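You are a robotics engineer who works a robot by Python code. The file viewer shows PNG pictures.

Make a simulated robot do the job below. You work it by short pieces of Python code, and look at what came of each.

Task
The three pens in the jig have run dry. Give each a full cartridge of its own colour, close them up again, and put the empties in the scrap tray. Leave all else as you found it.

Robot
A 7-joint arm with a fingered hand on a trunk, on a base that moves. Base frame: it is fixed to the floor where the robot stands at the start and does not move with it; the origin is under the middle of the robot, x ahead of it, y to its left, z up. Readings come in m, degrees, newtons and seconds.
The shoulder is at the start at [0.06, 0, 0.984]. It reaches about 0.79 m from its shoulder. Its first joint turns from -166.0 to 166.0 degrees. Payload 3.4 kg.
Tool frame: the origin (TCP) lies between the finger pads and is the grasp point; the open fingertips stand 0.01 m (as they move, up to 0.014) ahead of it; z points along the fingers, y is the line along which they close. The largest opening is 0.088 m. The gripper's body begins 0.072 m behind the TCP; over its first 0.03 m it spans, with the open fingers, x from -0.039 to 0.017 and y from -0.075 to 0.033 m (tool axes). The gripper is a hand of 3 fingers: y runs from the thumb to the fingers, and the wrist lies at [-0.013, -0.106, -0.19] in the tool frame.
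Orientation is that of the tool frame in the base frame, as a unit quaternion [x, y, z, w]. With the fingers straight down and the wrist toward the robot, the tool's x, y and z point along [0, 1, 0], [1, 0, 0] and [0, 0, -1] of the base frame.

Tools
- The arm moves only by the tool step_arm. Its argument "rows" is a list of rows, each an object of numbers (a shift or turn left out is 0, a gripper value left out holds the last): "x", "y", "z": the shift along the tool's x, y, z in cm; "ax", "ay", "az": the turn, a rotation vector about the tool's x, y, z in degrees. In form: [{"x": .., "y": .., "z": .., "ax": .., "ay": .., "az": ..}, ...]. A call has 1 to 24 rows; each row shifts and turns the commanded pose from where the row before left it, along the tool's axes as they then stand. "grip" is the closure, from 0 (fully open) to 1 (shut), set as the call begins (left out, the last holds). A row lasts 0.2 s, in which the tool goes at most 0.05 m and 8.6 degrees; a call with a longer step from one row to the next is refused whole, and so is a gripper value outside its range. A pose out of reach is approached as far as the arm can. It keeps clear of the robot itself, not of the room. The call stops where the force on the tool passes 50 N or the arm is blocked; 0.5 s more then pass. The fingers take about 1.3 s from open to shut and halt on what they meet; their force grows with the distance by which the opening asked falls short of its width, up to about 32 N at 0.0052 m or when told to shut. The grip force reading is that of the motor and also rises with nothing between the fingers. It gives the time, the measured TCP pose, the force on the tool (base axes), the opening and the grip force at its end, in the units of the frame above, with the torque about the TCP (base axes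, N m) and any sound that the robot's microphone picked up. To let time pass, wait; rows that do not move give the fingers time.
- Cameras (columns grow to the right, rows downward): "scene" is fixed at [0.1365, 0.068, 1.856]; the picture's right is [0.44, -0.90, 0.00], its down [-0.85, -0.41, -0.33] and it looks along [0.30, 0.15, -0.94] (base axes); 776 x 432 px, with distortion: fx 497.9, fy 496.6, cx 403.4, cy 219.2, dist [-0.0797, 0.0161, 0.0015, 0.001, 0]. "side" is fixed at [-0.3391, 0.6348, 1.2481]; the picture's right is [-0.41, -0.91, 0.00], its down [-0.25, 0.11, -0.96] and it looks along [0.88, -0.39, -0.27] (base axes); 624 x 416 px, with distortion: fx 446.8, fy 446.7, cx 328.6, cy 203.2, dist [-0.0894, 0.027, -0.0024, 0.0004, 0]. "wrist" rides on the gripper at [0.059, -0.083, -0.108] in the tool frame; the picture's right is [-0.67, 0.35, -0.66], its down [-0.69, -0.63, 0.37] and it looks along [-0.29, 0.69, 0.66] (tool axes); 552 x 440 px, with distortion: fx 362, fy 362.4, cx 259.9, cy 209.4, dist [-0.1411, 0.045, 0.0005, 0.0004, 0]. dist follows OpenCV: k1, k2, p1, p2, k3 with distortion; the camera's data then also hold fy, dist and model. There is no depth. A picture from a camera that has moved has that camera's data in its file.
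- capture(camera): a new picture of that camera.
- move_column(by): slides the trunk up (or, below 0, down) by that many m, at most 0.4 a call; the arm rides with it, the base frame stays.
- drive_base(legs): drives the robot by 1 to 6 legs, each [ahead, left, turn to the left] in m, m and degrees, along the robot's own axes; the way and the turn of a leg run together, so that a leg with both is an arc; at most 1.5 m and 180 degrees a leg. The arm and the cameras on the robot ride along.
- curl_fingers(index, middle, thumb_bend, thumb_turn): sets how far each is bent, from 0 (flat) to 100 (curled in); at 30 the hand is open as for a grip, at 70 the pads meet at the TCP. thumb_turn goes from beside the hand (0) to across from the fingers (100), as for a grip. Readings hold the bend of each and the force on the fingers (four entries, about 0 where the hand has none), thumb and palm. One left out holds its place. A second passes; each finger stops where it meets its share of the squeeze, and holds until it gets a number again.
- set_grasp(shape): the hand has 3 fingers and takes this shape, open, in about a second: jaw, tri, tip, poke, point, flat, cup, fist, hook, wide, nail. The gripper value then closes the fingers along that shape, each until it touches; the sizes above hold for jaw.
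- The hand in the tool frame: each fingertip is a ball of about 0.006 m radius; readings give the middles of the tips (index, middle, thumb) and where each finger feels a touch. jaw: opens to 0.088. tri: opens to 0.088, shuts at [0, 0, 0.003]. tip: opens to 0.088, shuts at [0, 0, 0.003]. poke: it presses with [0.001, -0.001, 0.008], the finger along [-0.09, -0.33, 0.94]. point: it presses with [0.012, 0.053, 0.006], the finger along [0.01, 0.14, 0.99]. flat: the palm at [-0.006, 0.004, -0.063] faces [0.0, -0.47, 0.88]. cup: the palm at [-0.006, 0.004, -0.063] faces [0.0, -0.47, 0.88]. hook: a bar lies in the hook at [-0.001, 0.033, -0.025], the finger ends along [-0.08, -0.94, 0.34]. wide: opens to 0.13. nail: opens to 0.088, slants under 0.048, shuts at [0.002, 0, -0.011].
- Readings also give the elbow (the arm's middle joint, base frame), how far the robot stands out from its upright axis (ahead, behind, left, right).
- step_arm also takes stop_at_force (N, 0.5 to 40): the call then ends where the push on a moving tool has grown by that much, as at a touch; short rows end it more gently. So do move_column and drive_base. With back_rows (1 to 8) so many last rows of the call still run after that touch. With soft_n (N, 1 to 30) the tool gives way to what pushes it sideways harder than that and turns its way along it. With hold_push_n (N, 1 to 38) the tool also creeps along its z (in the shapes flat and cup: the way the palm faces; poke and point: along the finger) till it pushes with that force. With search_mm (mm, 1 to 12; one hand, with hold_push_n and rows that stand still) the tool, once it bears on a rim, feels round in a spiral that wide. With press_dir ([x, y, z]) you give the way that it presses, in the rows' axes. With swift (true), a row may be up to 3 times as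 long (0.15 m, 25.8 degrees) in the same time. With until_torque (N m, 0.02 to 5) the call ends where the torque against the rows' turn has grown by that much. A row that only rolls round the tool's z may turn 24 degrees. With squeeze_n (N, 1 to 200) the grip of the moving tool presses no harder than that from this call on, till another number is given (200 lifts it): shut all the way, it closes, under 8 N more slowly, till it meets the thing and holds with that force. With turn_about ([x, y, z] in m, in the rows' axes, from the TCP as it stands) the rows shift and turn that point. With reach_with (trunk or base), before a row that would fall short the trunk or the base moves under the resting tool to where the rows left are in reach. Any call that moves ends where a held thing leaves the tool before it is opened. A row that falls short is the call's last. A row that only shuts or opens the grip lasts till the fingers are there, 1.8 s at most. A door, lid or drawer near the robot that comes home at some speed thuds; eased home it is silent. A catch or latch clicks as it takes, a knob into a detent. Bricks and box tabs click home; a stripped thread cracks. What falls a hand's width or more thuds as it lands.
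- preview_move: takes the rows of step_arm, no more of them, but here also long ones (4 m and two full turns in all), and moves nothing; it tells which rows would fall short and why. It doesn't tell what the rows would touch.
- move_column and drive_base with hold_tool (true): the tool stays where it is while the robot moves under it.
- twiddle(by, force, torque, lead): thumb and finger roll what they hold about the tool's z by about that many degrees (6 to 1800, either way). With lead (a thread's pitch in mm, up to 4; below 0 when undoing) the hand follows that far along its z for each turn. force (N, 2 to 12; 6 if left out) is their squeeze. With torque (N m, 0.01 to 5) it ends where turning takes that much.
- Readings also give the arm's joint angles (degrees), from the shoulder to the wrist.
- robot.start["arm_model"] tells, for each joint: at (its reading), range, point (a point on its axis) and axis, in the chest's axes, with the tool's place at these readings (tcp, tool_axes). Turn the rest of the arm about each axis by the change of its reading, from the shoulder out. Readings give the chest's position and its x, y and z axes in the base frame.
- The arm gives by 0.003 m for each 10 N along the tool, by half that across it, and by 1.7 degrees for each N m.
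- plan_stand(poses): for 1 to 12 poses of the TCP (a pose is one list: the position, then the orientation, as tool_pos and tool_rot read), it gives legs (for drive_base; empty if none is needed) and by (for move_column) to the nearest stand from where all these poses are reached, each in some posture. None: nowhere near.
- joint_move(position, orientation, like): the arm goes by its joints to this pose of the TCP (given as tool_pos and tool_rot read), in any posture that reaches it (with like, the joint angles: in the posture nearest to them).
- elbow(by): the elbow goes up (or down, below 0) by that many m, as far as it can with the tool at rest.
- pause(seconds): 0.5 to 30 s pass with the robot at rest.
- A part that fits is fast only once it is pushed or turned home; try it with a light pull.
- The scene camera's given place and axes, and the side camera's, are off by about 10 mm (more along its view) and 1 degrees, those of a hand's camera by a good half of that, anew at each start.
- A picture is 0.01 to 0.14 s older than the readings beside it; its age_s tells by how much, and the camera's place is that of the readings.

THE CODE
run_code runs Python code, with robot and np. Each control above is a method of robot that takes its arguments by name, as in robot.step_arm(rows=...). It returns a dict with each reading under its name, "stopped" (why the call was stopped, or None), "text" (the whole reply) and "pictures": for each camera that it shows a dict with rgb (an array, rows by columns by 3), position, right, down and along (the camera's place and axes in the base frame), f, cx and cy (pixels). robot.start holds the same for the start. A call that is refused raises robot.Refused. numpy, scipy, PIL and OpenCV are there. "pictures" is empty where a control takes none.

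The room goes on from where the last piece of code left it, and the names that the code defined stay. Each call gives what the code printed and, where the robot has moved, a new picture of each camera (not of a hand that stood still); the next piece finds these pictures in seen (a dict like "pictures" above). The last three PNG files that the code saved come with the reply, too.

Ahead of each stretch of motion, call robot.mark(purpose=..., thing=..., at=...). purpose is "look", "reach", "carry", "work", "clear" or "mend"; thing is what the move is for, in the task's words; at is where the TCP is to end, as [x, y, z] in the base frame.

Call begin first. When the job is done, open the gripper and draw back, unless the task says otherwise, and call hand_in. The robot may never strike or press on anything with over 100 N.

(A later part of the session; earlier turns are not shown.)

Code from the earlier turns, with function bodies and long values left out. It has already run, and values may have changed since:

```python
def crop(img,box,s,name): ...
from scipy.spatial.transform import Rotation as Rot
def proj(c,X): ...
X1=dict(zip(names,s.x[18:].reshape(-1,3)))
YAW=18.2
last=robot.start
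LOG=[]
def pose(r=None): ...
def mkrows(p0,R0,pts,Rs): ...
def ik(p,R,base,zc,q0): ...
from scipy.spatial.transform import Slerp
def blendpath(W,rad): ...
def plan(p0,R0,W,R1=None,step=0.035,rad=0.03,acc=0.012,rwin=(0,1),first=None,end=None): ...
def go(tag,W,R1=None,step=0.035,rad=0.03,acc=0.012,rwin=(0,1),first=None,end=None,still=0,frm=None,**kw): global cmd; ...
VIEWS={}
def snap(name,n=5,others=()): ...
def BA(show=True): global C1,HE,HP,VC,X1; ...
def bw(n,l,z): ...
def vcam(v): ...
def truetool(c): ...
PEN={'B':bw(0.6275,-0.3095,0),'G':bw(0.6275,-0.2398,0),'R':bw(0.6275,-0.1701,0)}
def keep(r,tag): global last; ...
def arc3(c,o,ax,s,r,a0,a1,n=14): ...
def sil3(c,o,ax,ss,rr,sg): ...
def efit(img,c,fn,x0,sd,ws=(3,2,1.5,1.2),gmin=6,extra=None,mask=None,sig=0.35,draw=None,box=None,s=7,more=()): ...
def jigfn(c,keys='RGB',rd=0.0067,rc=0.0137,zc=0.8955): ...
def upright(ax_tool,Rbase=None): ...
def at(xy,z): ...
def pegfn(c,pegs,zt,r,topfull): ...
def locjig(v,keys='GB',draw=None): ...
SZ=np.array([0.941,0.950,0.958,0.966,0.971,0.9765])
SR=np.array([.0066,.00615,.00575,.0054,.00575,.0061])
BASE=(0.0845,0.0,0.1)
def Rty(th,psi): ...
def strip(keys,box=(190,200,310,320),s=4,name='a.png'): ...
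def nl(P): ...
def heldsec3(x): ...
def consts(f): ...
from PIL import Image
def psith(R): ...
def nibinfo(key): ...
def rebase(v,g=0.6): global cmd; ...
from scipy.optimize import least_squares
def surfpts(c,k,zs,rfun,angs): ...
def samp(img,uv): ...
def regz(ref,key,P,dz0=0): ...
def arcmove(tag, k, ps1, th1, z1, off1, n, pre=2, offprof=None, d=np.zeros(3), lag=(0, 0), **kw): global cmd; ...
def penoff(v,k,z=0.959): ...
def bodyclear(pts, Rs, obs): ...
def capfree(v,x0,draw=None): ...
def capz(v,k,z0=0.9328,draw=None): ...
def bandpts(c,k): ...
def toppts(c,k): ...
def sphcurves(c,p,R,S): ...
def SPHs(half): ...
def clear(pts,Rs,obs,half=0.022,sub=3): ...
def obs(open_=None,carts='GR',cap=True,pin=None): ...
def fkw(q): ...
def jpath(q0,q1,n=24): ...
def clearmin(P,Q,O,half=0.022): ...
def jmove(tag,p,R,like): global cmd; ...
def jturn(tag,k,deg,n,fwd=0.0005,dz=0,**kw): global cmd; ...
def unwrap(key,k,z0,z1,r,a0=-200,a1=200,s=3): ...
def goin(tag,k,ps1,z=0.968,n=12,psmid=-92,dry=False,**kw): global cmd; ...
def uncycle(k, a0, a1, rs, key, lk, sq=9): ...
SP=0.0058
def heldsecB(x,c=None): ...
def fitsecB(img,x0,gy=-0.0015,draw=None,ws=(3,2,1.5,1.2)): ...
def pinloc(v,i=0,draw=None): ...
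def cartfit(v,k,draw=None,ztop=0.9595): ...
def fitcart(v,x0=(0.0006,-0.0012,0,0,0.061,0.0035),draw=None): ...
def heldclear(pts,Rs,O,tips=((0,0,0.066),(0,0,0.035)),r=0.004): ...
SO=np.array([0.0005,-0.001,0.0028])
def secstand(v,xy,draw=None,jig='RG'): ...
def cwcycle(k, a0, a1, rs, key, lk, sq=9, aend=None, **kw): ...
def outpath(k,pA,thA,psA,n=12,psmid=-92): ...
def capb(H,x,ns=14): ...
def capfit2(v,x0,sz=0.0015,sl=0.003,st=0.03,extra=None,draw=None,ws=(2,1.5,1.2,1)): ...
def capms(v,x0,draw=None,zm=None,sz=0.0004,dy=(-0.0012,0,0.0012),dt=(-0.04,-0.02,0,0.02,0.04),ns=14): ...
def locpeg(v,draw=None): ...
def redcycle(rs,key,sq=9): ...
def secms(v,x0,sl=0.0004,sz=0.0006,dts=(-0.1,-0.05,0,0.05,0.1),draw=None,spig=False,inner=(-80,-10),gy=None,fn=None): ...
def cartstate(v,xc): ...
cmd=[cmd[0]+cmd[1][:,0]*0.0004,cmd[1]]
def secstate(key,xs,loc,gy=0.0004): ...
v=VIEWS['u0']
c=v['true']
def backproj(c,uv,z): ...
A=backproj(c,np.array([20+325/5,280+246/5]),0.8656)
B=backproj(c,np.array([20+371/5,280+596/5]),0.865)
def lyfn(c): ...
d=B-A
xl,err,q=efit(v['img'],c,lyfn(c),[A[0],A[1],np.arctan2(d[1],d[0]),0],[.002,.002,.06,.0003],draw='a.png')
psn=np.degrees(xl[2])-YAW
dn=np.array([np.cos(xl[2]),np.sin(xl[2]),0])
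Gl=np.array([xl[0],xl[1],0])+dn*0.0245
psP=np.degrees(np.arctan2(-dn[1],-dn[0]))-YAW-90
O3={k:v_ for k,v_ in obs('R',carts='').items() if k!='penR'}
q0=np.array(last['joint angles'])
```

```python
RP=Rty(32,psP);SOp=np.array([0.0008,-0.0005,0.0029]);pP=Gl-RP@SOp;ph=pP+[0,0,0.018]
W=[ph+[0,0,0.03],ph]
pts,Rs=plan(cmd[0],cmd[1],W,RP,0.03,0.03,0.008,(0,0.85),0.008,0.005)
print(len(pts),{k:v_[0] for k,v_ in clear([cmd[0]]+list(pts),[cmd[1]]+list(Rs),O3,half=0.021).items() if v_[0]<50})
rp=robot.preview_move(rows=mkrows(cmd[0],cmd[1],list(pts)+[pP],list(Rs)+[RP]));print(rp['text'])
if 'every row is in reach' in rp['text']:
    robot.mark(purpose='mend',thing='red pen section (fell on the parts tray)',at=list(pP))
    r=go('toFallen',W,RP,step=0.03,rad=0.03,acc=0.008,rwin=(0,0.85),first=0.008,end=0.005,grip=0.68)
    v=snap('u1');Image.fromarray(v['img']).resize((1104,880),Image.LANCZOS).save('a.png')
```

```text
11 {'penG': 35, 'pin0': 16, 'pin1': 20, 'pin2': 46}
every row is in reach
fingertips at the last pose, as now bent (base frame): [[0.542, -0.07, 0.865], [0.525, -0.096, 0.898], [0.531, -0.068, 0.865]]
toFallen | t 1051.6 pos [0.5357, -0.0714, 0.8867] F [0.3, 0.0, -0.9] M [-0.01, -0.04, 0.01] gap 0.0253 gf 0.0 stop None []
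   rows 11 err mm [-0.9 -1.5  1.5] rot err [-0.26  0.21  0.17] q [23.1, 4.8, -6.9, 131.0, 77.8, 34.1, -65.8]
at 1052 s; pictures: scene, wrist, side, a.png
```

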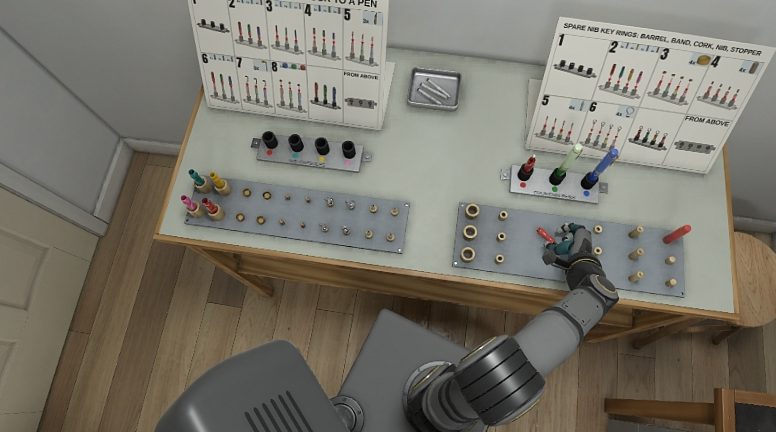

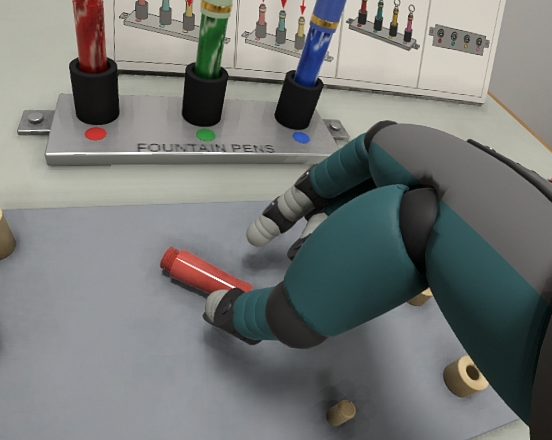

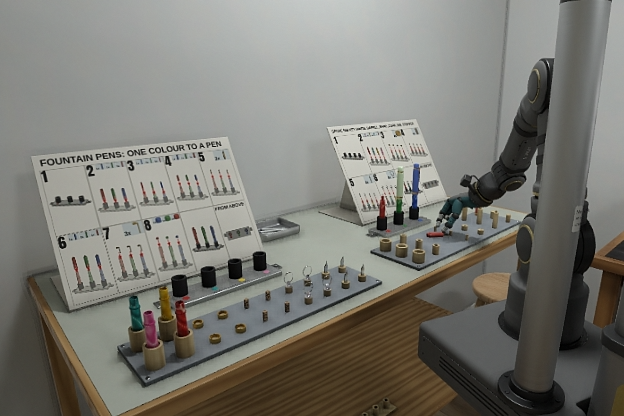

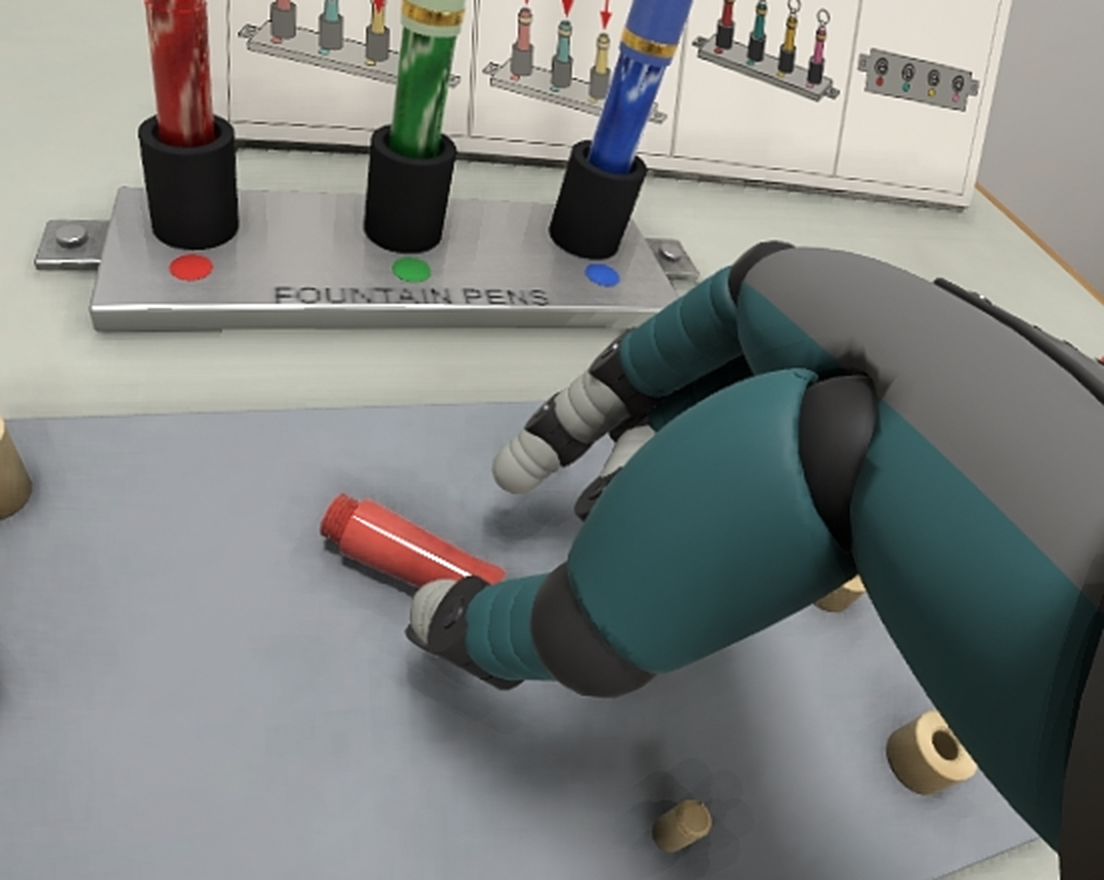

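```python
def locboth(v,keys='RGB',pins=(2,),draw=None):
    c=vcam(v)
    def fn0(x): return jigfn(c,keys,0.0064,0.0138)(x)+pegfn(c,[X1['pin%d'%i] for i in pins],0.859,0.0034,[True]*len(pins))(np.r_[x[:3],0,0.0002])
    x,err,q=efit(v['img'],c,fn0,np.zeros(5),[.0015,.0015,.001,.0001,.0001],draw=draw);v['true']=dict(c,t=c['t']-x[:3]);p,R=truetool(v['true'])
    print('loc',(x*1000).round(2),q,'true',p,'true-cmd',((p-v['cmd'][0])*1000).round(2));return p,R
p,R=locboth(v,draw='b.png');c=v['true']
def lyfn2(c,n2=9):
    def fn(x):
        o=np.array([x[0],x[1],0.8656+x[3]]);ax=np.array([np.cos(x[2]),np.sin(x[2]),-0.0006/0.035]);ss=np.linspace(0.001,0.034,20)
        A_=[sil3(c,o,ax,ss,np.interp(ss,SZ-0.941,SR),sg) for sg in(1,-1)]
        up=np.argmin([proj(c,a_)[:,1].mean() for a_ in A_])
        return [A_[up],A_[1-up][:n2],arc3(c,o,ax,-0.0058,.0052,-60,60,10)]
    return fn
x2,err,q=efit(v['img'],c,lyfn2(c),np.r_[xl[:3],0],[.002,.002,.04,.0003],draw='a.png');print(x2,xl,err,q)
dn=np.array([np.cos(x2[2]),np.sin(x2[2]),0]);G2=np.array([x2[0],x2[1],0])+dn*0.0245;G2[2]=0.8652;print((G2-Gl)*1000,R.T@(G2-p)*1000, np.degrees(np.arcsin((R.T@dn)[1])))
```

```text
loc [-1.15  0.73 -0.99  0.14 -0.01] (194, 194, 0.13) true [ 0.5355 -0.0729  0.8876] true-cmd [-1.17 -3.    2.36]
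[ 0.5443 -0.0438 -1.8802  0.0003] [ 0.5441 -0.0442 -1.8727  0.0008] [0.0002 0.0001 0.004  0.0003] (39, 39, 0.19)
[-0.0174  0.491   0.    ] [-6.7511 -0.3474 22.151 ] -0.6097123351504758
at 1052 s; pictures: b.png, a.png
```

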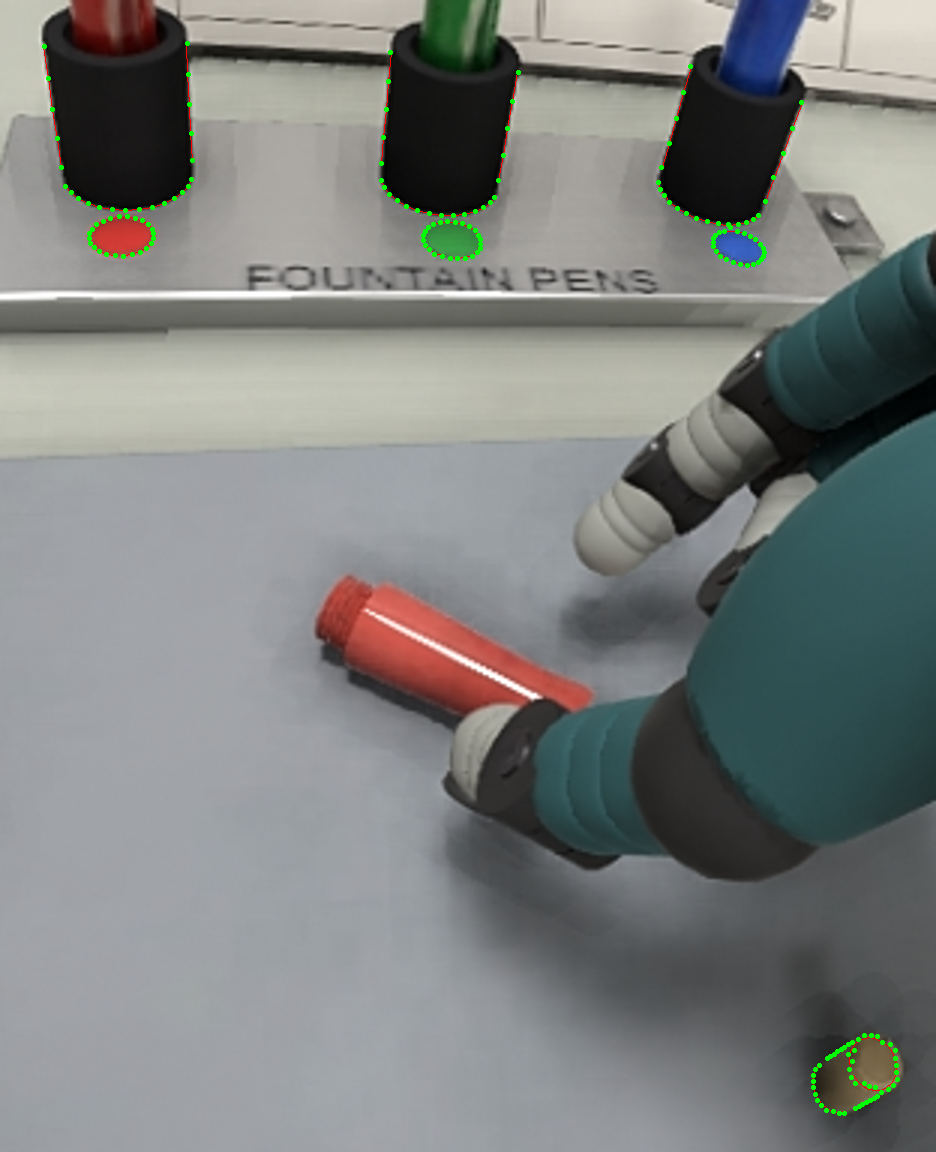

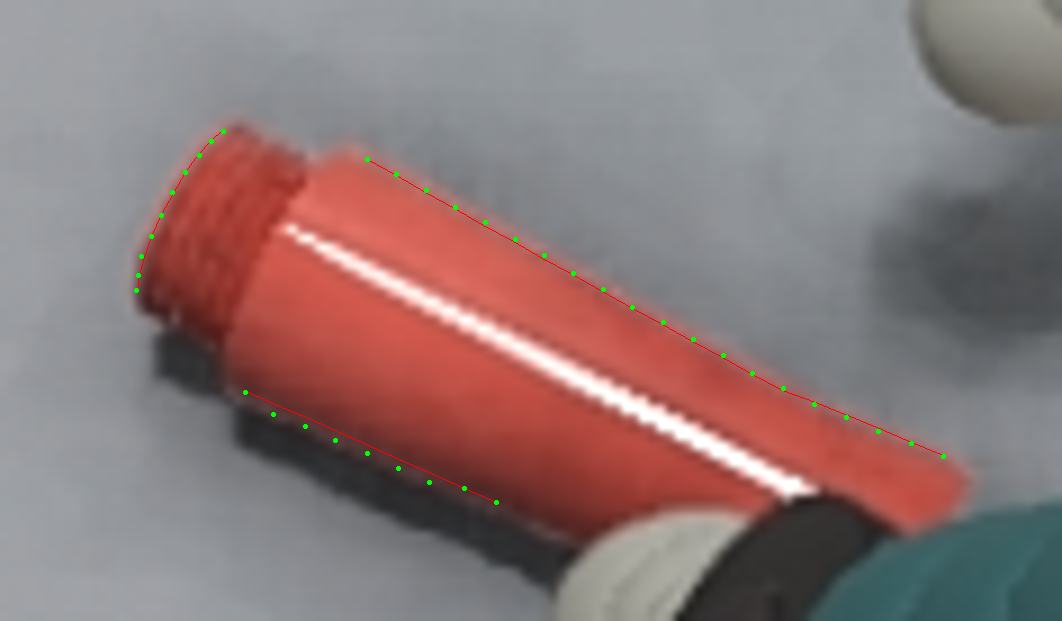

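```python
rebase(v,1.0)
pP=G2-RP@SOp;print(pP)
r=go('down',[pP],RP,step=0.006,acc=0.003,end=0.002,stop_at_force=2,grip=0.72);print(r['fingertips'],r['finger forces'],r.get('touch'))
v=snap('u2');p,R=locboth(v);c=v['true']
x3,err,q=efit(v['img'],c,lyfn2(c,5),np.r_[x2[:3],0],[.002,.002,.04,.0003],draw='a.png');print(x3,q)
dn=np.array([np.cos(x3[2]),np.sin(x3[2]),0]);G3=np.array([x3[0],x3[1],0])+dn*0.0245;G3[2]=0.8652;print((G3-G2)*1000,R.T@(G3-p)*1000)
print('tips z',[(p+R@np.array(t))[2].round(4) for t in r['fingertips']])
```

```text
[ 0.5366 -0.0694  0.8672]
down | t 1053.4 pos [0.5356, -0.0675, 0.8676] F [0.8, -0.4, 1.4] M [-0.02, 0.0, -0.02] gap 0.0233 gf 0.0 stop stopped in row 5: the force on the tool changed by as much as was asked; the commanded pose now lies on the row's line, as far along as the tool got []
   rows 5 err mm [-1.   1.9  0.4] rot err [ 0.02 -0.17  0.16] q [23.2, 7.4, -6.3, 132.4, 84.8, 33.7, -73.5]
[[0.0, 0.0179, 0.0034], [-0.0065, -0.003, -0.0405], [0.0003, -0.0191, 0.0017]] [0.1, 0.1, 0.0, 0.1, 0.5, 0.0] [None, None, [-0.0048, -0.02, 0.0101]]
loc [ 0.21  0.74 -0.07  0.17 -0.02] (192, 194, 0.14) true [ 0.5356 -0.069   0.8695] true-cmd [-0.   -1.54  1.89]
[ 0.5444 -0.0438 -1.8776  0.0003] (35, 35, 0.13)
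[ 0.1399 -0.0351  0.    ] [-0.4204  0.7217  4.7989]
tips z [np.float64(0.8667), np.float64(0.9003), np.float64(0.8681)]
at 1053 s; pictures: scene, wrist, side, a.png
```

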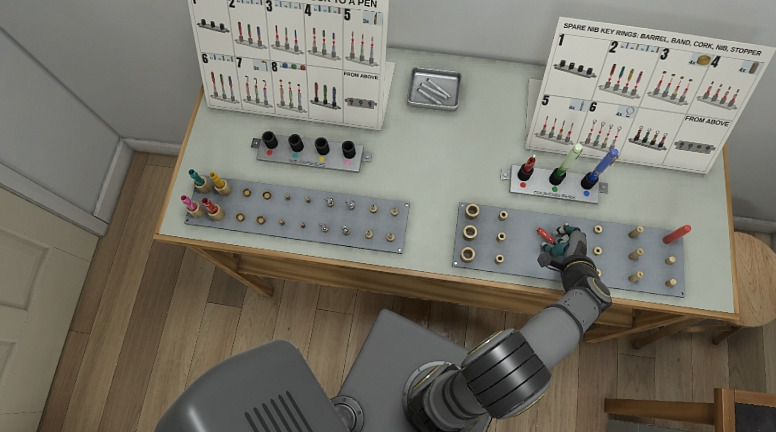

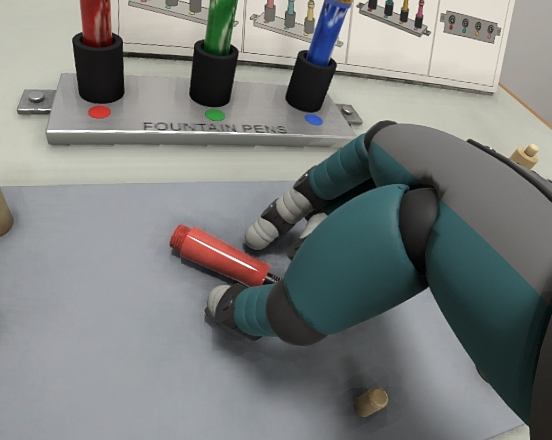

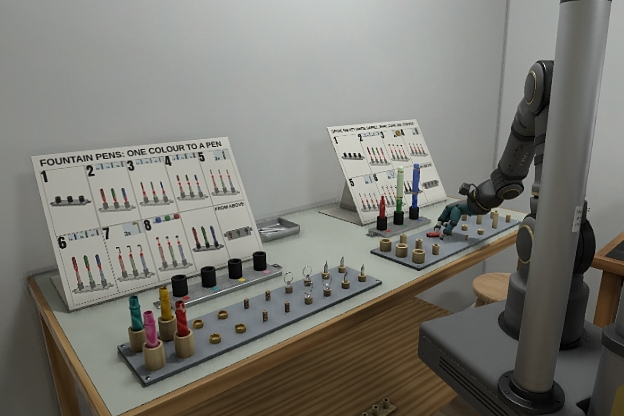

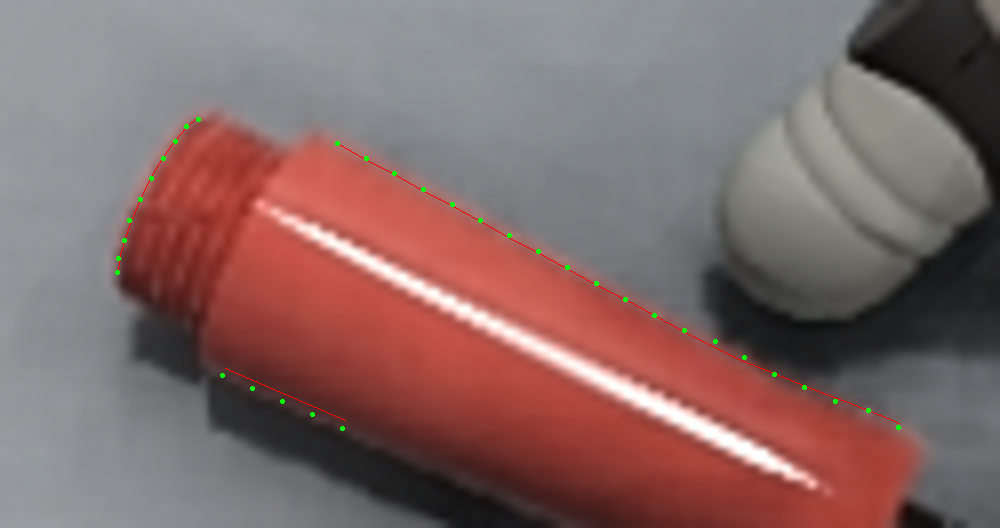

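```python
for i in range(136,148):
    t,r_=LOG[i];print(i,t,r_['tool_pos'][2],r_['wrist_force'],[r_['fingertips'][j] for j in (0,2)],r_.get('touch'),[r_['finger forces'][j] for j in (0,4)])
for i in (109,110,111): 
    t,r_=LOG[i];print(i,t,r_['tool_pos'][2],r_['wrist_force'],[r_['fingertips'][j] for j in (0,2)],r_.get('touch'),[r_['finger forces'][j] for j in (0,4)])
ks=[k for k,v_ in VIEWS.items() if isinstance(v_,dict) and 'r' in v_ and 356<v_['r']['clock']<374];print([(k,VIEWS[k]['r']['clock']) for k in ks])
strip(ks[:4],(170,200,320,350),3)
```

```text
136 down 0.8636 [0.5, -0.7, -0.6] [[0.0002, 0.0178, 0.0031], [0.0001, -0.0214, 0.002]] None [0.1, 0.0]
137 feel 0.8596 [-1.4, 1.3, 4.1] [[0.0003, 0.0208, 0.0026], [0.0, -0.0218, 0.0025]] [[0.0025, 0.0228, 0.01], None, [0.0035, -0.0249, 0.0094]] [0.3, 3.3]
138 grip 0.861 [1.1, 0.6, 1.8] [[0.0005, 0.0105, 0.004], [0.0, -0.0102, 0.0036]] [[0.0012, 0.0082, 0.0054], None, [-0.0003, -0.0046, 0.0043]] [6.2, 4.6]
139 lift 0.8738 [0.3, 0.6, -0.3] [[0.0008, 0.0108, 0.004], [0.0, -0.0102, 0.0036]] [[0.0012, 0.0056, 0.005], None, [0.0002, -0.0047, 0.0038]] [3.0, 3.2]
140 elbow 0.8739 [-0.6, 0.8, 0.1] [[0.0008, 0.0108, 0.004], [0.0, -0.0102, 0.0036]] [[0.0015, 0.0067, 0.0049], None, [0.0003, -0.0054, 0.004]] [3.0, 3.2]
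141 elbow 0.8738 [-0.4, 0.1, -0.1] [[0.0008, 0.0108, 0.004], [0.0, -0.0102, 0.0036]] [[0.0013, 0.0058, 0.0046], None, [0.0001, -0.0051, 0.0045]] [3.0, 3.2]
142 jmove 0.9814 [-0.8, 0.2, 0.2] [[0.0008, 0.0108, 0.004], [0.0, -0.0102, 0.0036]] [[0.0012, 0.0056, 0.0049], None, [0.0004, -0.0049, 0.0035]] [3.0, 2.9]
143 toPen 0.9982 [0.2, -0.7, 0.1] [[0.0005, 0.009, 0.0033], [0.0008, -0.0085, 0.0027]] [[0.0011, 0.0052, 0.0052], None, [0.0017, -0.0046, 0.0048]] [2.8, 2.6]
144 align 0.9895 [0.4, -1.2, 1.2] [[0.0017, 0.0088, 0.0038], [0.0003, -0.0098, 0.0038]] [[0.0015, 0.006, 0.0047], None, [0.0011, -0.006, 0.0045]] [2.9, 2.9]
145 lower 0.9764 [-0.1, 0.2, 0.1] [[0.0011, 0.0088, 0.0035], [0.0003, -0.0102, 0.0019]] [[0.0007, 0.0044, 0.0042], None, [0.0011, -0.0059, 0.0035]] [3.0, 2.7]
146 lower 0.9688 [0.4, -0.8, -1.0] [[0.0007, 0.0107, 0.0042], [0.0001, -0.0091, 0.0035]] [[0.001, 0.0064, 0.0049], None, [0.0009, -0.0049, 0.0048]] [3.1, 2.8]
147 start 0.9674 [-2.0, -0.9, 0.6] [[0.0005, 0.0093, 0.0027], [0.0005, -0.0068, 0.0022]] [[0.0023, 0.0055, 0.0051], None, [0.0012, -0.004, 0.0047]] [3.3, 4.2]
109 stroke 0.9766 [-0.6, 0.2, -0.7] [[0.0012, 0.0063, 0.0039], [-0.0003, -0.0119, 0.0024]] [[0.0018, 0.0043, 0.0043], None, [0.002, -0.0079, 0.0021]] [3.5, 2.8]
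110 lift 1.0097 [0.6, 0.3, -0.3] [[0.0007, 0.0067, 0.0027], [0.0016, -0.0117, 0.0021]] [[0.0033, 0.0029, 0.0029], None, [0.004, -0.0079, 0.0033]] [3.1, 3.4]
111 toPin 0.9322 [-0.2, 0.1, -0.7] [[0.0011, 0.0049, 0.0039], [0.0002, -0.0076, 0.0031]] None [0.1, 0.0]
[('c50', 356.3), ('c51', 359.4), ('c52', 360.7), ('c53', 369.1), ('c54', 370.5), ('d1', 372.0), ('d2', 373.4)]
at 1053 s; pictures: a.png
```

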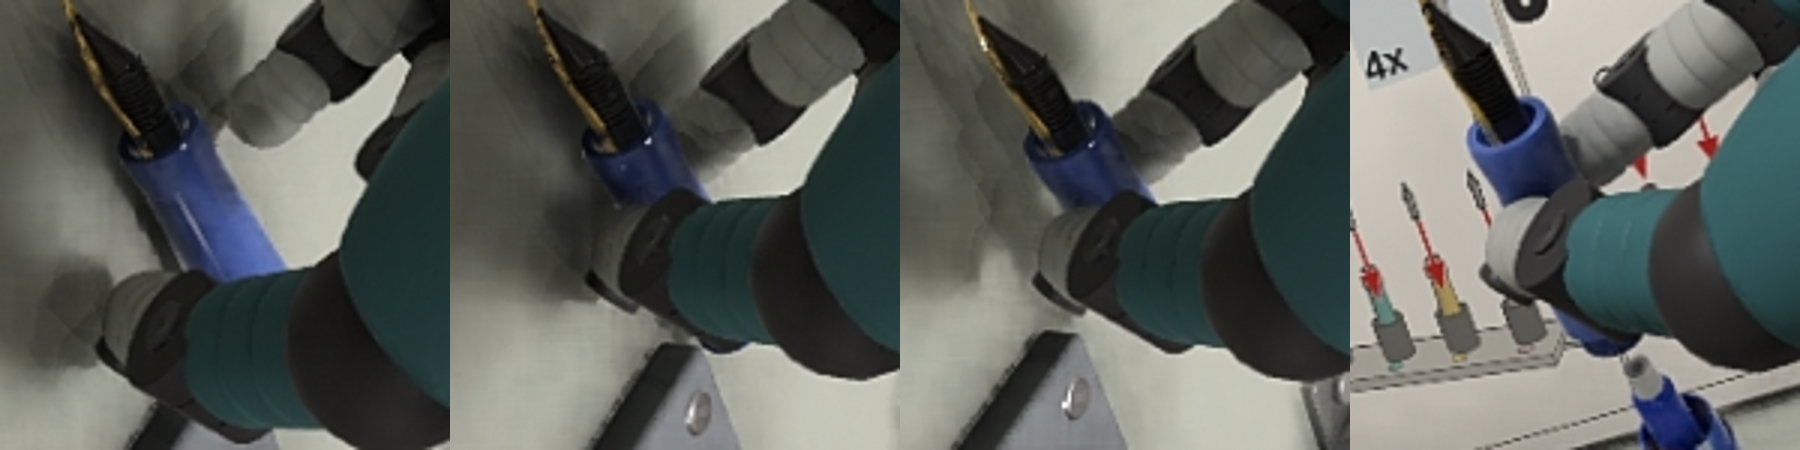

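```python
p1=cmd[0]+cmd[1][:,1]*0.0005-[0,0,0.0007]
r=keep(robot.step_arm(rows=mkrows(cmd[0],cmd[1],[p1],[cmd[1]])+[dict(x=0)]*7,grip=1,squeeze_n=4.5),'grip');cmd=[p1,cmd[1]];print(r['fingertips'],r['finger forces'],r.get('touch'))
v=snap('u3');crop(v['img'],(140,190,330,350),6,'a.png')
```

```text
grip | t 1056.0 pos [0.5359, -0.0678, 0.8675] F [0.1, -0.2, 1.9] M [-0.02, -0.01, 0.0] gap 0.0064 gf 4.6 stop None ['mean force: [0.11, -0.19, 1.82]']
[[0.0014, 0.0098, 0.0049], [-0.0065, -0.0024, -0.0452], [0.0021, -0.0098, 0.0026]] [5.0, 0.0, 0.0, 0.0, 5.2, 0.0] [[0.0002, 0.0057, 0.0043], None, [-0.0018, -0.0071, 0.0052]]
at 1056 s; pictures: scene, wrist, side, a.png
```

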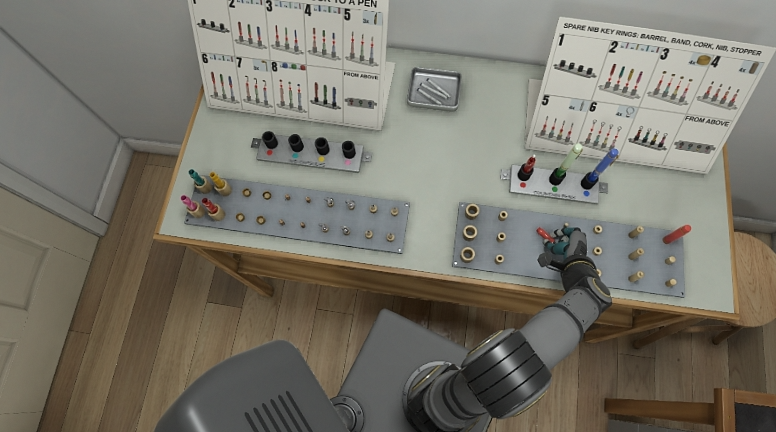

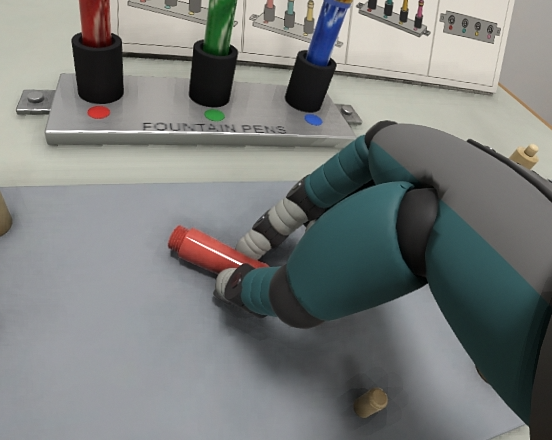

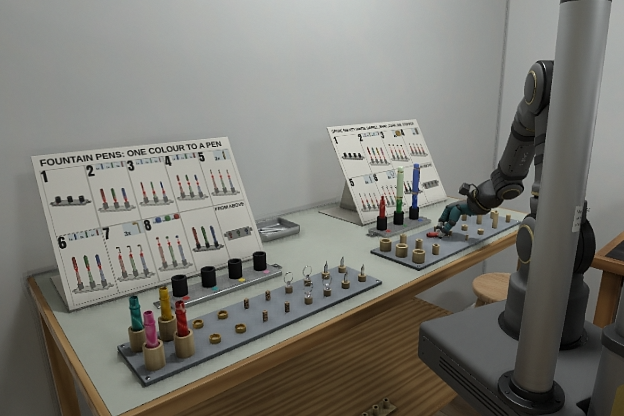

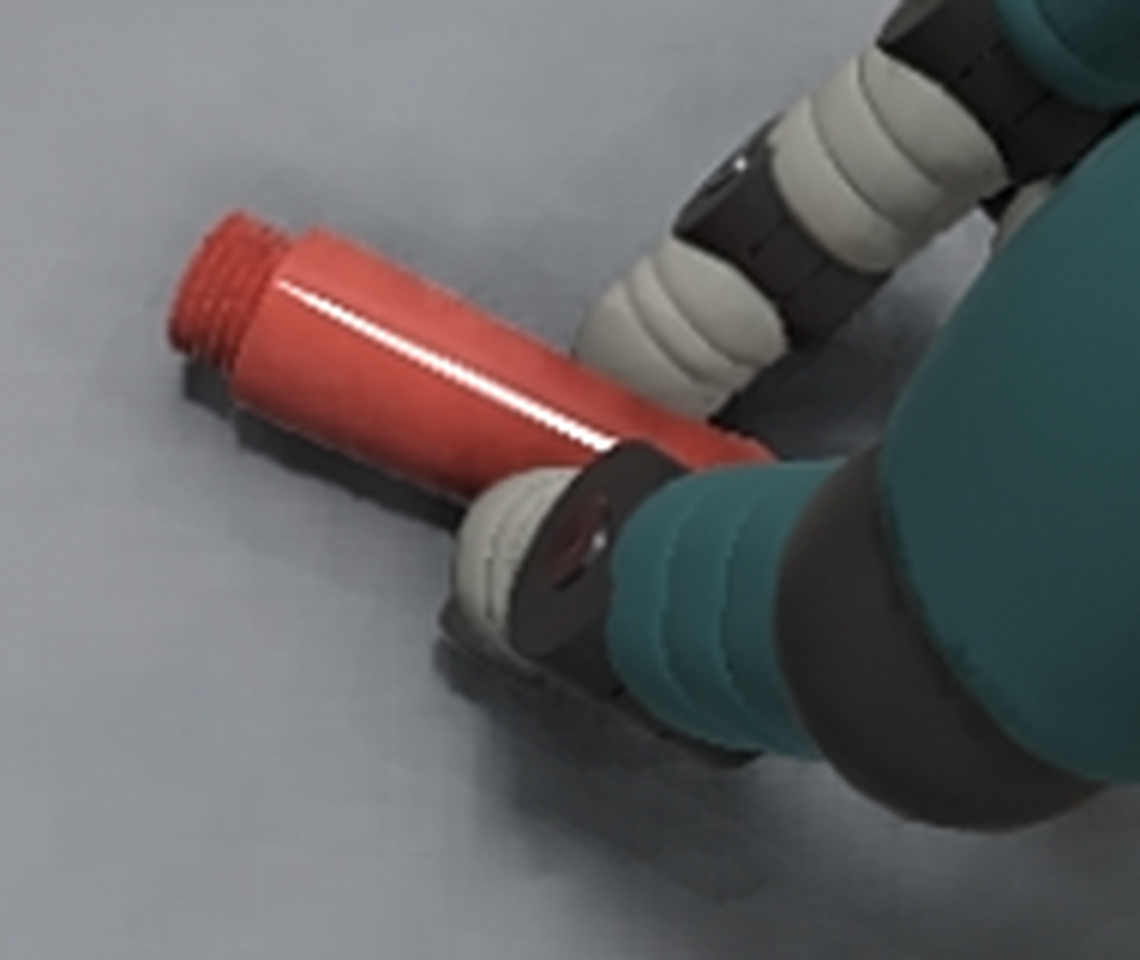

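```python
pts=[cmd[0]+[0,0,d] for d in (0.002,0.005,0.009)]
r=keep(robot.step_arm(rows=mkrows(cmd[0],cmd[1],pts,[cmd[1]]*3)),'lift');cmd=[pts[-1],cmd[1]];print(r['fingertips'],r['finger forces'],r.get('touch'))
v=snap('u4')
def flatfn(x):
    # x: waist point (3), pitch (deg-like rad) and side angle of the axis, in the tool frame
    ax=np.array([-np.sin(x[3])*np.cos(x[4]),np.sin(x[4]),-np.cos(x[3])*np.cos(x[4])]);o=x[:3]-ax*0.025;c=HE
    ss=np.linspace(0.001,0.034,20)
    A_=[sil3(c,o,ax,ss,np.interp(ss,SZ-0.941,SR),sg) for sg in(1,-1)]
    up=np.argmin([proj(c,a_)[:,1].mean() for a_ in A_])
    S_=[sil3(c,o,ax,[-0.005,-0.004,-0.003,-0.002],0.0052,sg) for sg in(1,-1)]
    return [A_[up][:19],A_[1-up][:8],arc3(c,o,ax,-0.0058,.0052,-70,70,12),arc3(c,o,ax,0,.0066,-60,60,10)]+S_
def fitflat(v,x0,draw=None,gy=0.0,sd=(.0012,.0007,.0012,.05,.04)):
    best=None
    for a in (-0.04,0,0.04):
        for b in (-0.04,0,0.04):
            xx=np.array(x0,float);xx[3]+=a;xx[4]+=b
            x,err,q=efit(v['img'],HE,flatfn,xx,sd,extra=lambda x:[(x[1]-gy)/0.0005])
            sc=q[0]-50*q[2]
            if best is None or sc>best[0]: best=(sc,xx)
    x,err,q=efit(v['img'],HE,flatfn,best[1],sd,extra=lambda x:[(x[1]-gy)/0.0005],draw=draw)
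    ax=np.array([-np.sin(x[3])*np.cos(x[4]),np.sin(x[4]),-np.cos(x[3])*np.cos(x[4])]);u=np.array([np.cos(x[3]),0,-np.sin(x[3])])
    print('waist',(x[:3]*1000).round(2),'+-',(err[:3]*1000).round(2),'angles',np.degrees(x[3:]).round(2),np.degrees(err[3:]).round(2),'cross offset',round(float(u@(x[:3]-[0.0009,0,0.0033]))*1000,2),q)
    return x,ax
xf3,_=fitflat(VIEWS['u3'],[-0.0004,0.0003,0.0048,np.radians(58),0],gy=0.0003)
xf,axf=fitflat(v,xf3,draw='a.png',gy=0.0003)
```

```text
lift | t 1057.0 pos [0.5366, -0.0686, 0.877] F [0.3, -0.2, 0.5] M [0.03, 0.0, -0.01] gap 0.003 gf 3.5 stop None []
[[-0.0003, 0.0098, 0.0041], [-0.0067, -0.0034, -0.0453], [-0.0008, -0.0097, 0.0028]] [3.3, 0.0, 0.0, 0.1, 3.1, 0.0] [[-0.0003, 0.0057, 0.004], None, [-0.0011, -0.0054, 0.0042]]
waist [-0.37 -0.36  3.94] +- [0.13 0.32 0.45] angles [58.84  0.05] [0.68 0.49] cross offset -1.2 (57, 57, 0.17)
waist [-1.16 -0.55  4.94] +- [0.13 0.3  0.42] angles [57.17  1.35] [0.68 0.49] cross offset -2.49 (57, 57, 0.12)
at 1057 s; pictures: scene, wrist, side, a.png
```

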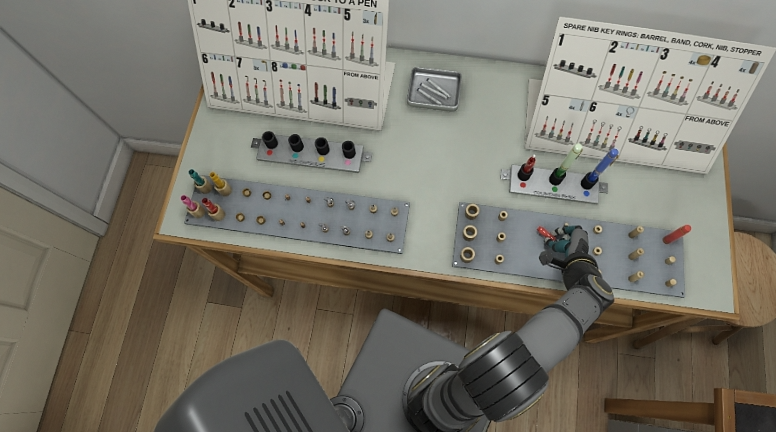

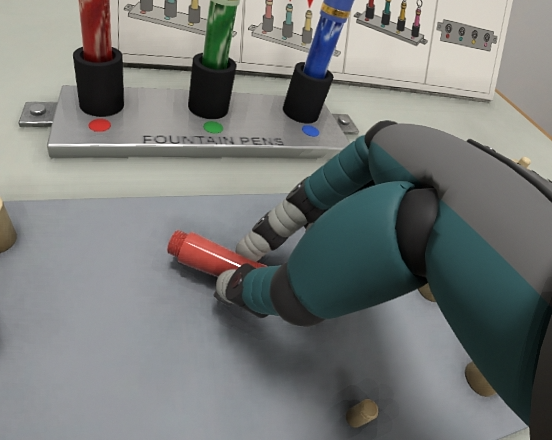

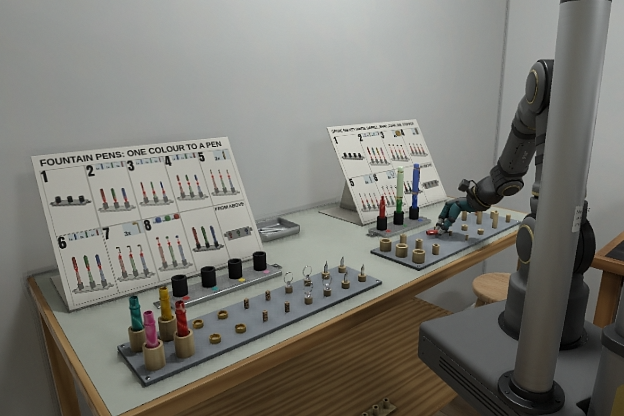

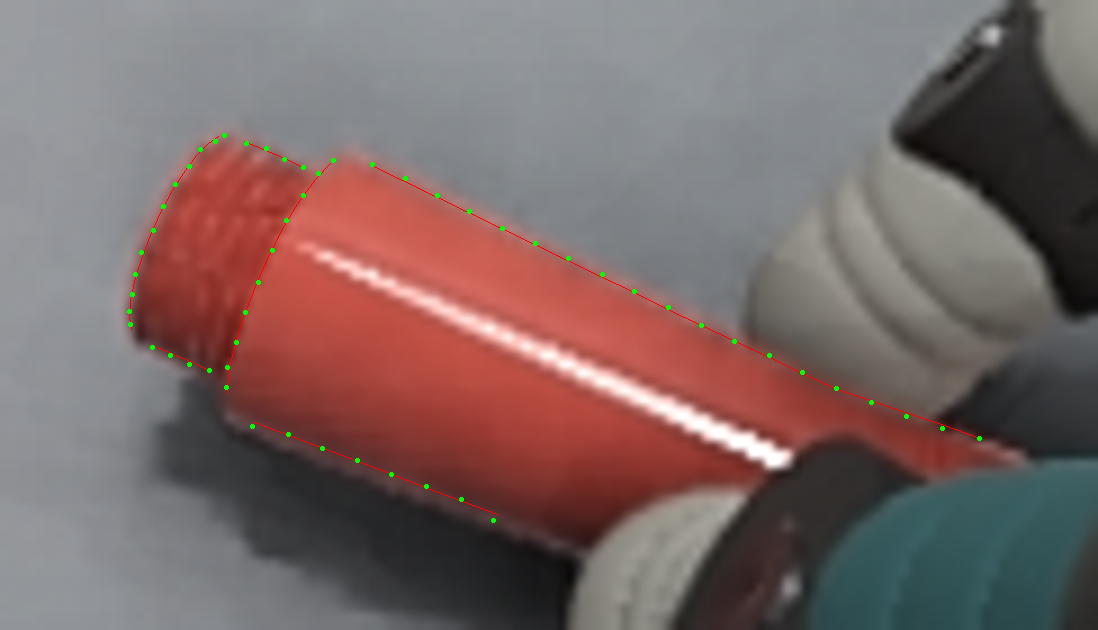

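```python
r=keep(robot.pause(seconds=1.5),'wait');print(r['fingertips'],r['finger forces'],r.get('touch'))
v=snap('u5');xf2,axf=fitflat(v,xf,gy=0.0)
xf,_=fitflat(VIEWS['u4'],xf,gy=0.0)
xf=xf2
def flatpose(xf,psi,zend,xy=None):
    ax=np.array([-np.sin(xf[3])*np.cos(xf[4]),np.sin(xf[4]),-np.cos(xf[3])*np.cos(xf[4])])
    R=upright(ax,Rty(-np.degrees(xf[3]),psi));end=xf[:3]-ax*(0.025+SP)
    return at(PEN['R'] if xy is None else xy,zend)-R@end,R
q0=np.array(last['joint angles'])
for psI in (0,8):
    pI,RI=flatpose(xf,psI,0.9675)
    for rw in ((0.2,0.9),(0.3,0.92),(0.38,0.95)):
        W=[cmd[0]+[0,0,0.05],bw(0.53,-0.19,1.01),bw(0.59,-0.16,1.02),pI+[0,0,0.01],pI]
        pts,Rs=plan(cmd[0],cmd[1],W,RI,0.03,0.03,0.007,rw,0.006,0.004)
        qq=q0.copy();QQ=[]
        for p,R in zip(pts,Rs): qq,e=ik(p,R,BASE,0.982,qq);QQ.append(qq)
        QQ=np.array(QQ);print(psI,rw,len(pts),'max dq',np.abs(np.diff(QQ,axis=0)).max(0).round(),'min q6',QQ[:,5].min().round(),np.round(qq),{k:v_[0] for k,v_ in clear([cmd[0]]+list(pts),[cmd[1]]+list(Rs),O3,half=0.012).items() if v_[0]<30})
```

```text
wait | t 1058.5 pos [0.5366, -0.0687, 0.8768] F [-0.4, -0.8, 0.4] M [-0.02, 0.01, -0.02] gap 0.0034 gf 3.2 stop None ['mean force: [0.1, -0.14, -0.09]']
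[[-0.0003, 0.0098, 0.0041], [-0.0067, -0.0034, -0.0453], [-0.0008, -0.0097, 0.0028]] [3.3, 0.0, 0.1, 0.1, 3.1, 0.0] [[-0.0001, 0.0061, 0.0042], None, [-0.0013, -0.0059, 0.0045]]
waist [-1.06 -0.94  4.38] +- [0.13 0.32 0.46] angles [57.15  1.66] [0.69 0.49] cross offset -1.97 (57, 57, 0.14)
waist [-1.03 -0.99  4.31] +- [0.13 0.32 0.46] angles [56.95  1.43] [0.67 0.48] cross offset -1.9 (57, 57, 0.16)
0 (0.2, 0.9) 21 max dq [12.  6. 14.  2. 13.  4. 10.] min q6 24.0 [ 96. -35. 103. 105. -37.  24.  16.] {'full': 29, 'pin0': 24, 'pin1': 18}
0 (0.3, 0.92) 23 max dq [ 6.  7.  9.  2. 16.  8. 10.] min q6 26.0 [ 24.  21.  54. 105. -94.  60.  40.] {'full': 29, 'pin0': 24, 'pin1': 18}
0 (0.38, 0.95) 25 max dq [ 4.  5.  8.  2. 15.  6.  9.] min q6 28.0 [ 18.  18.  47. 105. -92.  57.  40.] {'full': 29, 'pin0': 24, 'pin1': 18}
8 (0.2, 0.9) 22 max dq [10.  5. 12.  2. 11.  4.  7.] min q6 12.0 [ 91. -36.  95. 111. -26.  12.   2.] {'full': 29, 'pin0': 24, 'pin1': 18}
8 (0.3, 0.92) 24 max dq [12.  6. 14.  1. 12.  4.  7.] min q6 14.0 [ 92. -32.  98. 111. -42.  14.  15.] {'full': 29, 'pin0': 24, 'pin1': 18}
8 (0.38, 0.95) 26 max dq [ 4.  5.  8.  1. 16.  5.  9.] min q6 25.0 [ 29.  14.  55. 111. -95.  47.  40.] {'full': 29, 'pin0': 24, 'pin1': 18}
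at 1058 s; pictures: scene, wrist, side
```

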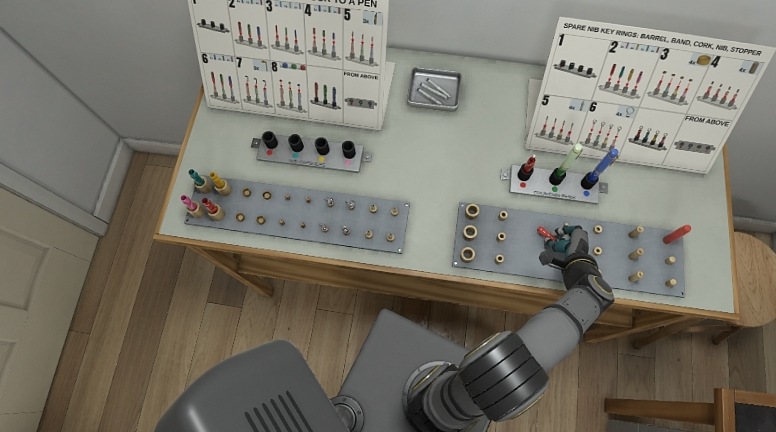

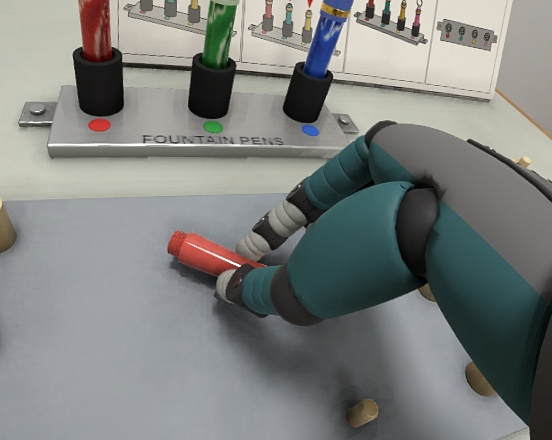

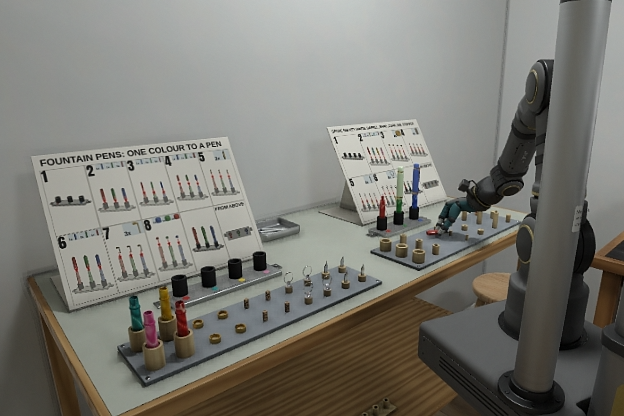

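```python
psI=-2
pI,RI=flatpose(xf,psI,0.9680)
W=[cmd[0]+[0,0,0.05],bw(0.53,-0.195,1.005),bw(0.59,-0.165,1.018),pI+[0,0,0.01],pI]
D=blendpath([cmd[0]]+W,0.03);S=np.r_[0,np.cumsum(np.linalg.norm(np.diff(D,axis=0),axis=1))];L=S[-1];print(L)
n=19
vv=np.minimum(0.022,np.minimum(0.006+0.007*np.arange(n),0.004+0.003*np.arange(n)[::-1]));s=np.cumsum(vv)/vv.sum()
pts=np.stack([np.interp(s*L,S,D[:,k]) for k in range(3)],1)
ps0,th0=psith(cmd[1]);thI=-np.degrees(xf[3])
Q0=Rot.from_matrix(cmd[1]@Rty(th0,ps0).T).as_rotvec();Q1=Rot.from_matrix(RI@Rty(thI,psI).T).as_rotvec()
i=np.arange(1,n+1);ut=np.clip((i-2)/13.0,0,1);up=np.clip((i-8)/9.0,0,1)
Rs=[Rot.from_rotvec(Q0*(1-a)+Q1*a).as_matrix()@Rty(th0+(thI-th0)*a,ps0+(psI-ps0)*b) for a,b in zip(ut,up)]
print(np.round([np.degrees(Rot.from_matrix(a.T@b).magnitude()) for a,b in zip([cmd[1]]+Rs[:-1],Rs)],1))
qq=q0.copy()
for p,R in zip(pts,Rs): qq,e=ik(p,R,BASE,0.982,qq);print(np.round(nl(p),3),round(p[2],3),np.round(psith(R)),np.round(qq).astype(int))
print({k:v_[0] for k,v_ in clear([cmd[0]]+list(pts),[cmd[1]]+list(Rs),O3,half=0.012).items() if v_[0]<50})
endp=xf[:3]-axf*0.0308;nibp=xf[:3]+axf*0.035
print({k:v_ for k,v_ in heldclear([cmd[0]]+list(pts),[cmd[1]]+list(Rs),O3,tips=(endp,nibp),r=0.003).items() if v_<40})
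rp=robot.preview_move(rows=mkrows(cmd[0],cmd[1],pts,Rs));print(rp['text'])
```

```text
0.2539352115627473
[0.  0.  6.8 6.8 6.8 6.8 6.8 6.8 7.7 7.7 7.8 7.8 7.8 7.8 7.8 3.7 3.7 0.  0. ]
[ 0.488 -0.232] 0.881 [-35.  32.] [ 23   5  -6 132  81  34 -69]
[ 0.488 -0.232] 0.891 [-35.  32.] [ 23   3  -7 132  78  34 -65]
[ 0.488 -0.231] 0.906 [-35.  25.] [ 21  -1  -4 131  64  28 -52]
[ 0.491 -0.229] 0.923 [-35.  18.] [ 22  -5   1 129  45  24 -34]
[ 0.496 -0.225] 0.939 [-35.  12.] [ 25  -7  10 127  24  24 -13]
[ 0.502 -0.219] 0.953 [-35.   5.] [ 29  -8  19 124   5  26   6]
[ 0.51  -0.213] 0.967 [-35.  -2.] [ 31  -8  26 120 -11  31  20]
[ 0.517 -0.206] 0.981 [-35.  -9.] [ 31  -7  32 116 -24  38  31]
[ 0.526 -0.199] 0.994 [-32. -16.] [ 30  -5  35 112 -32  43  32]
[ 0.538 -0.192] 1.003 [-28. -22.] [ 28  -2  38 109 -41  48  35]
[ 0.552 -0.184] 1.01 [-24. -29.] [ 25   2  40 106 -50  52  37]
[ 0.567 -0.177] 1.013 [-21. -36.] [ 21   6  42 104 -59  57  38]
[ 0.582 -0.17 ] 1.015 [-17. -43.] [ 17  11  42 102 -68  61  39]
[ 0.596 -0.166] 1.016 [-13. -50.] [ 13  14  41 101 -77  64  39]
[ 0.609 -0.165] 1.014 [ -9. -57.] [ 10  17  40 101 -85  66  40]
[ 0.618 -0.166] 1.012 [ -6. -57.] [ 11  17  40 102 -87  62  39]
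[ 0.625 -0.166] 1.008 [ -2. -57.] [ 12  16  40 104 -88  57  39]
[ 0.628 -0.166] 1.003 [ -2. -57.] [ 11  18  40 103 -89  58  39]
[ 0.628 -0.166] 1.0 [ -2. -57.] [ 11  18  40 104 -90  58  40]
{'penG': 49, 'full': 29, 'barrel': 46, 'pin0': 24, 'pin1': 18, 'pin2': 41, 'cardedge': 47}
{'full': 5, 'barrel': 23, 'pin1': 3, 'pin2': 35}
every row is in reach
fingertips at the last pose, as now bent (base frame): [[0.661, 0.037, 0.999], [0.637, 0.07, 1.032], [0.642, 0.032, 0.999]]
at 1058 s; pictures: scene, wrist, side
```

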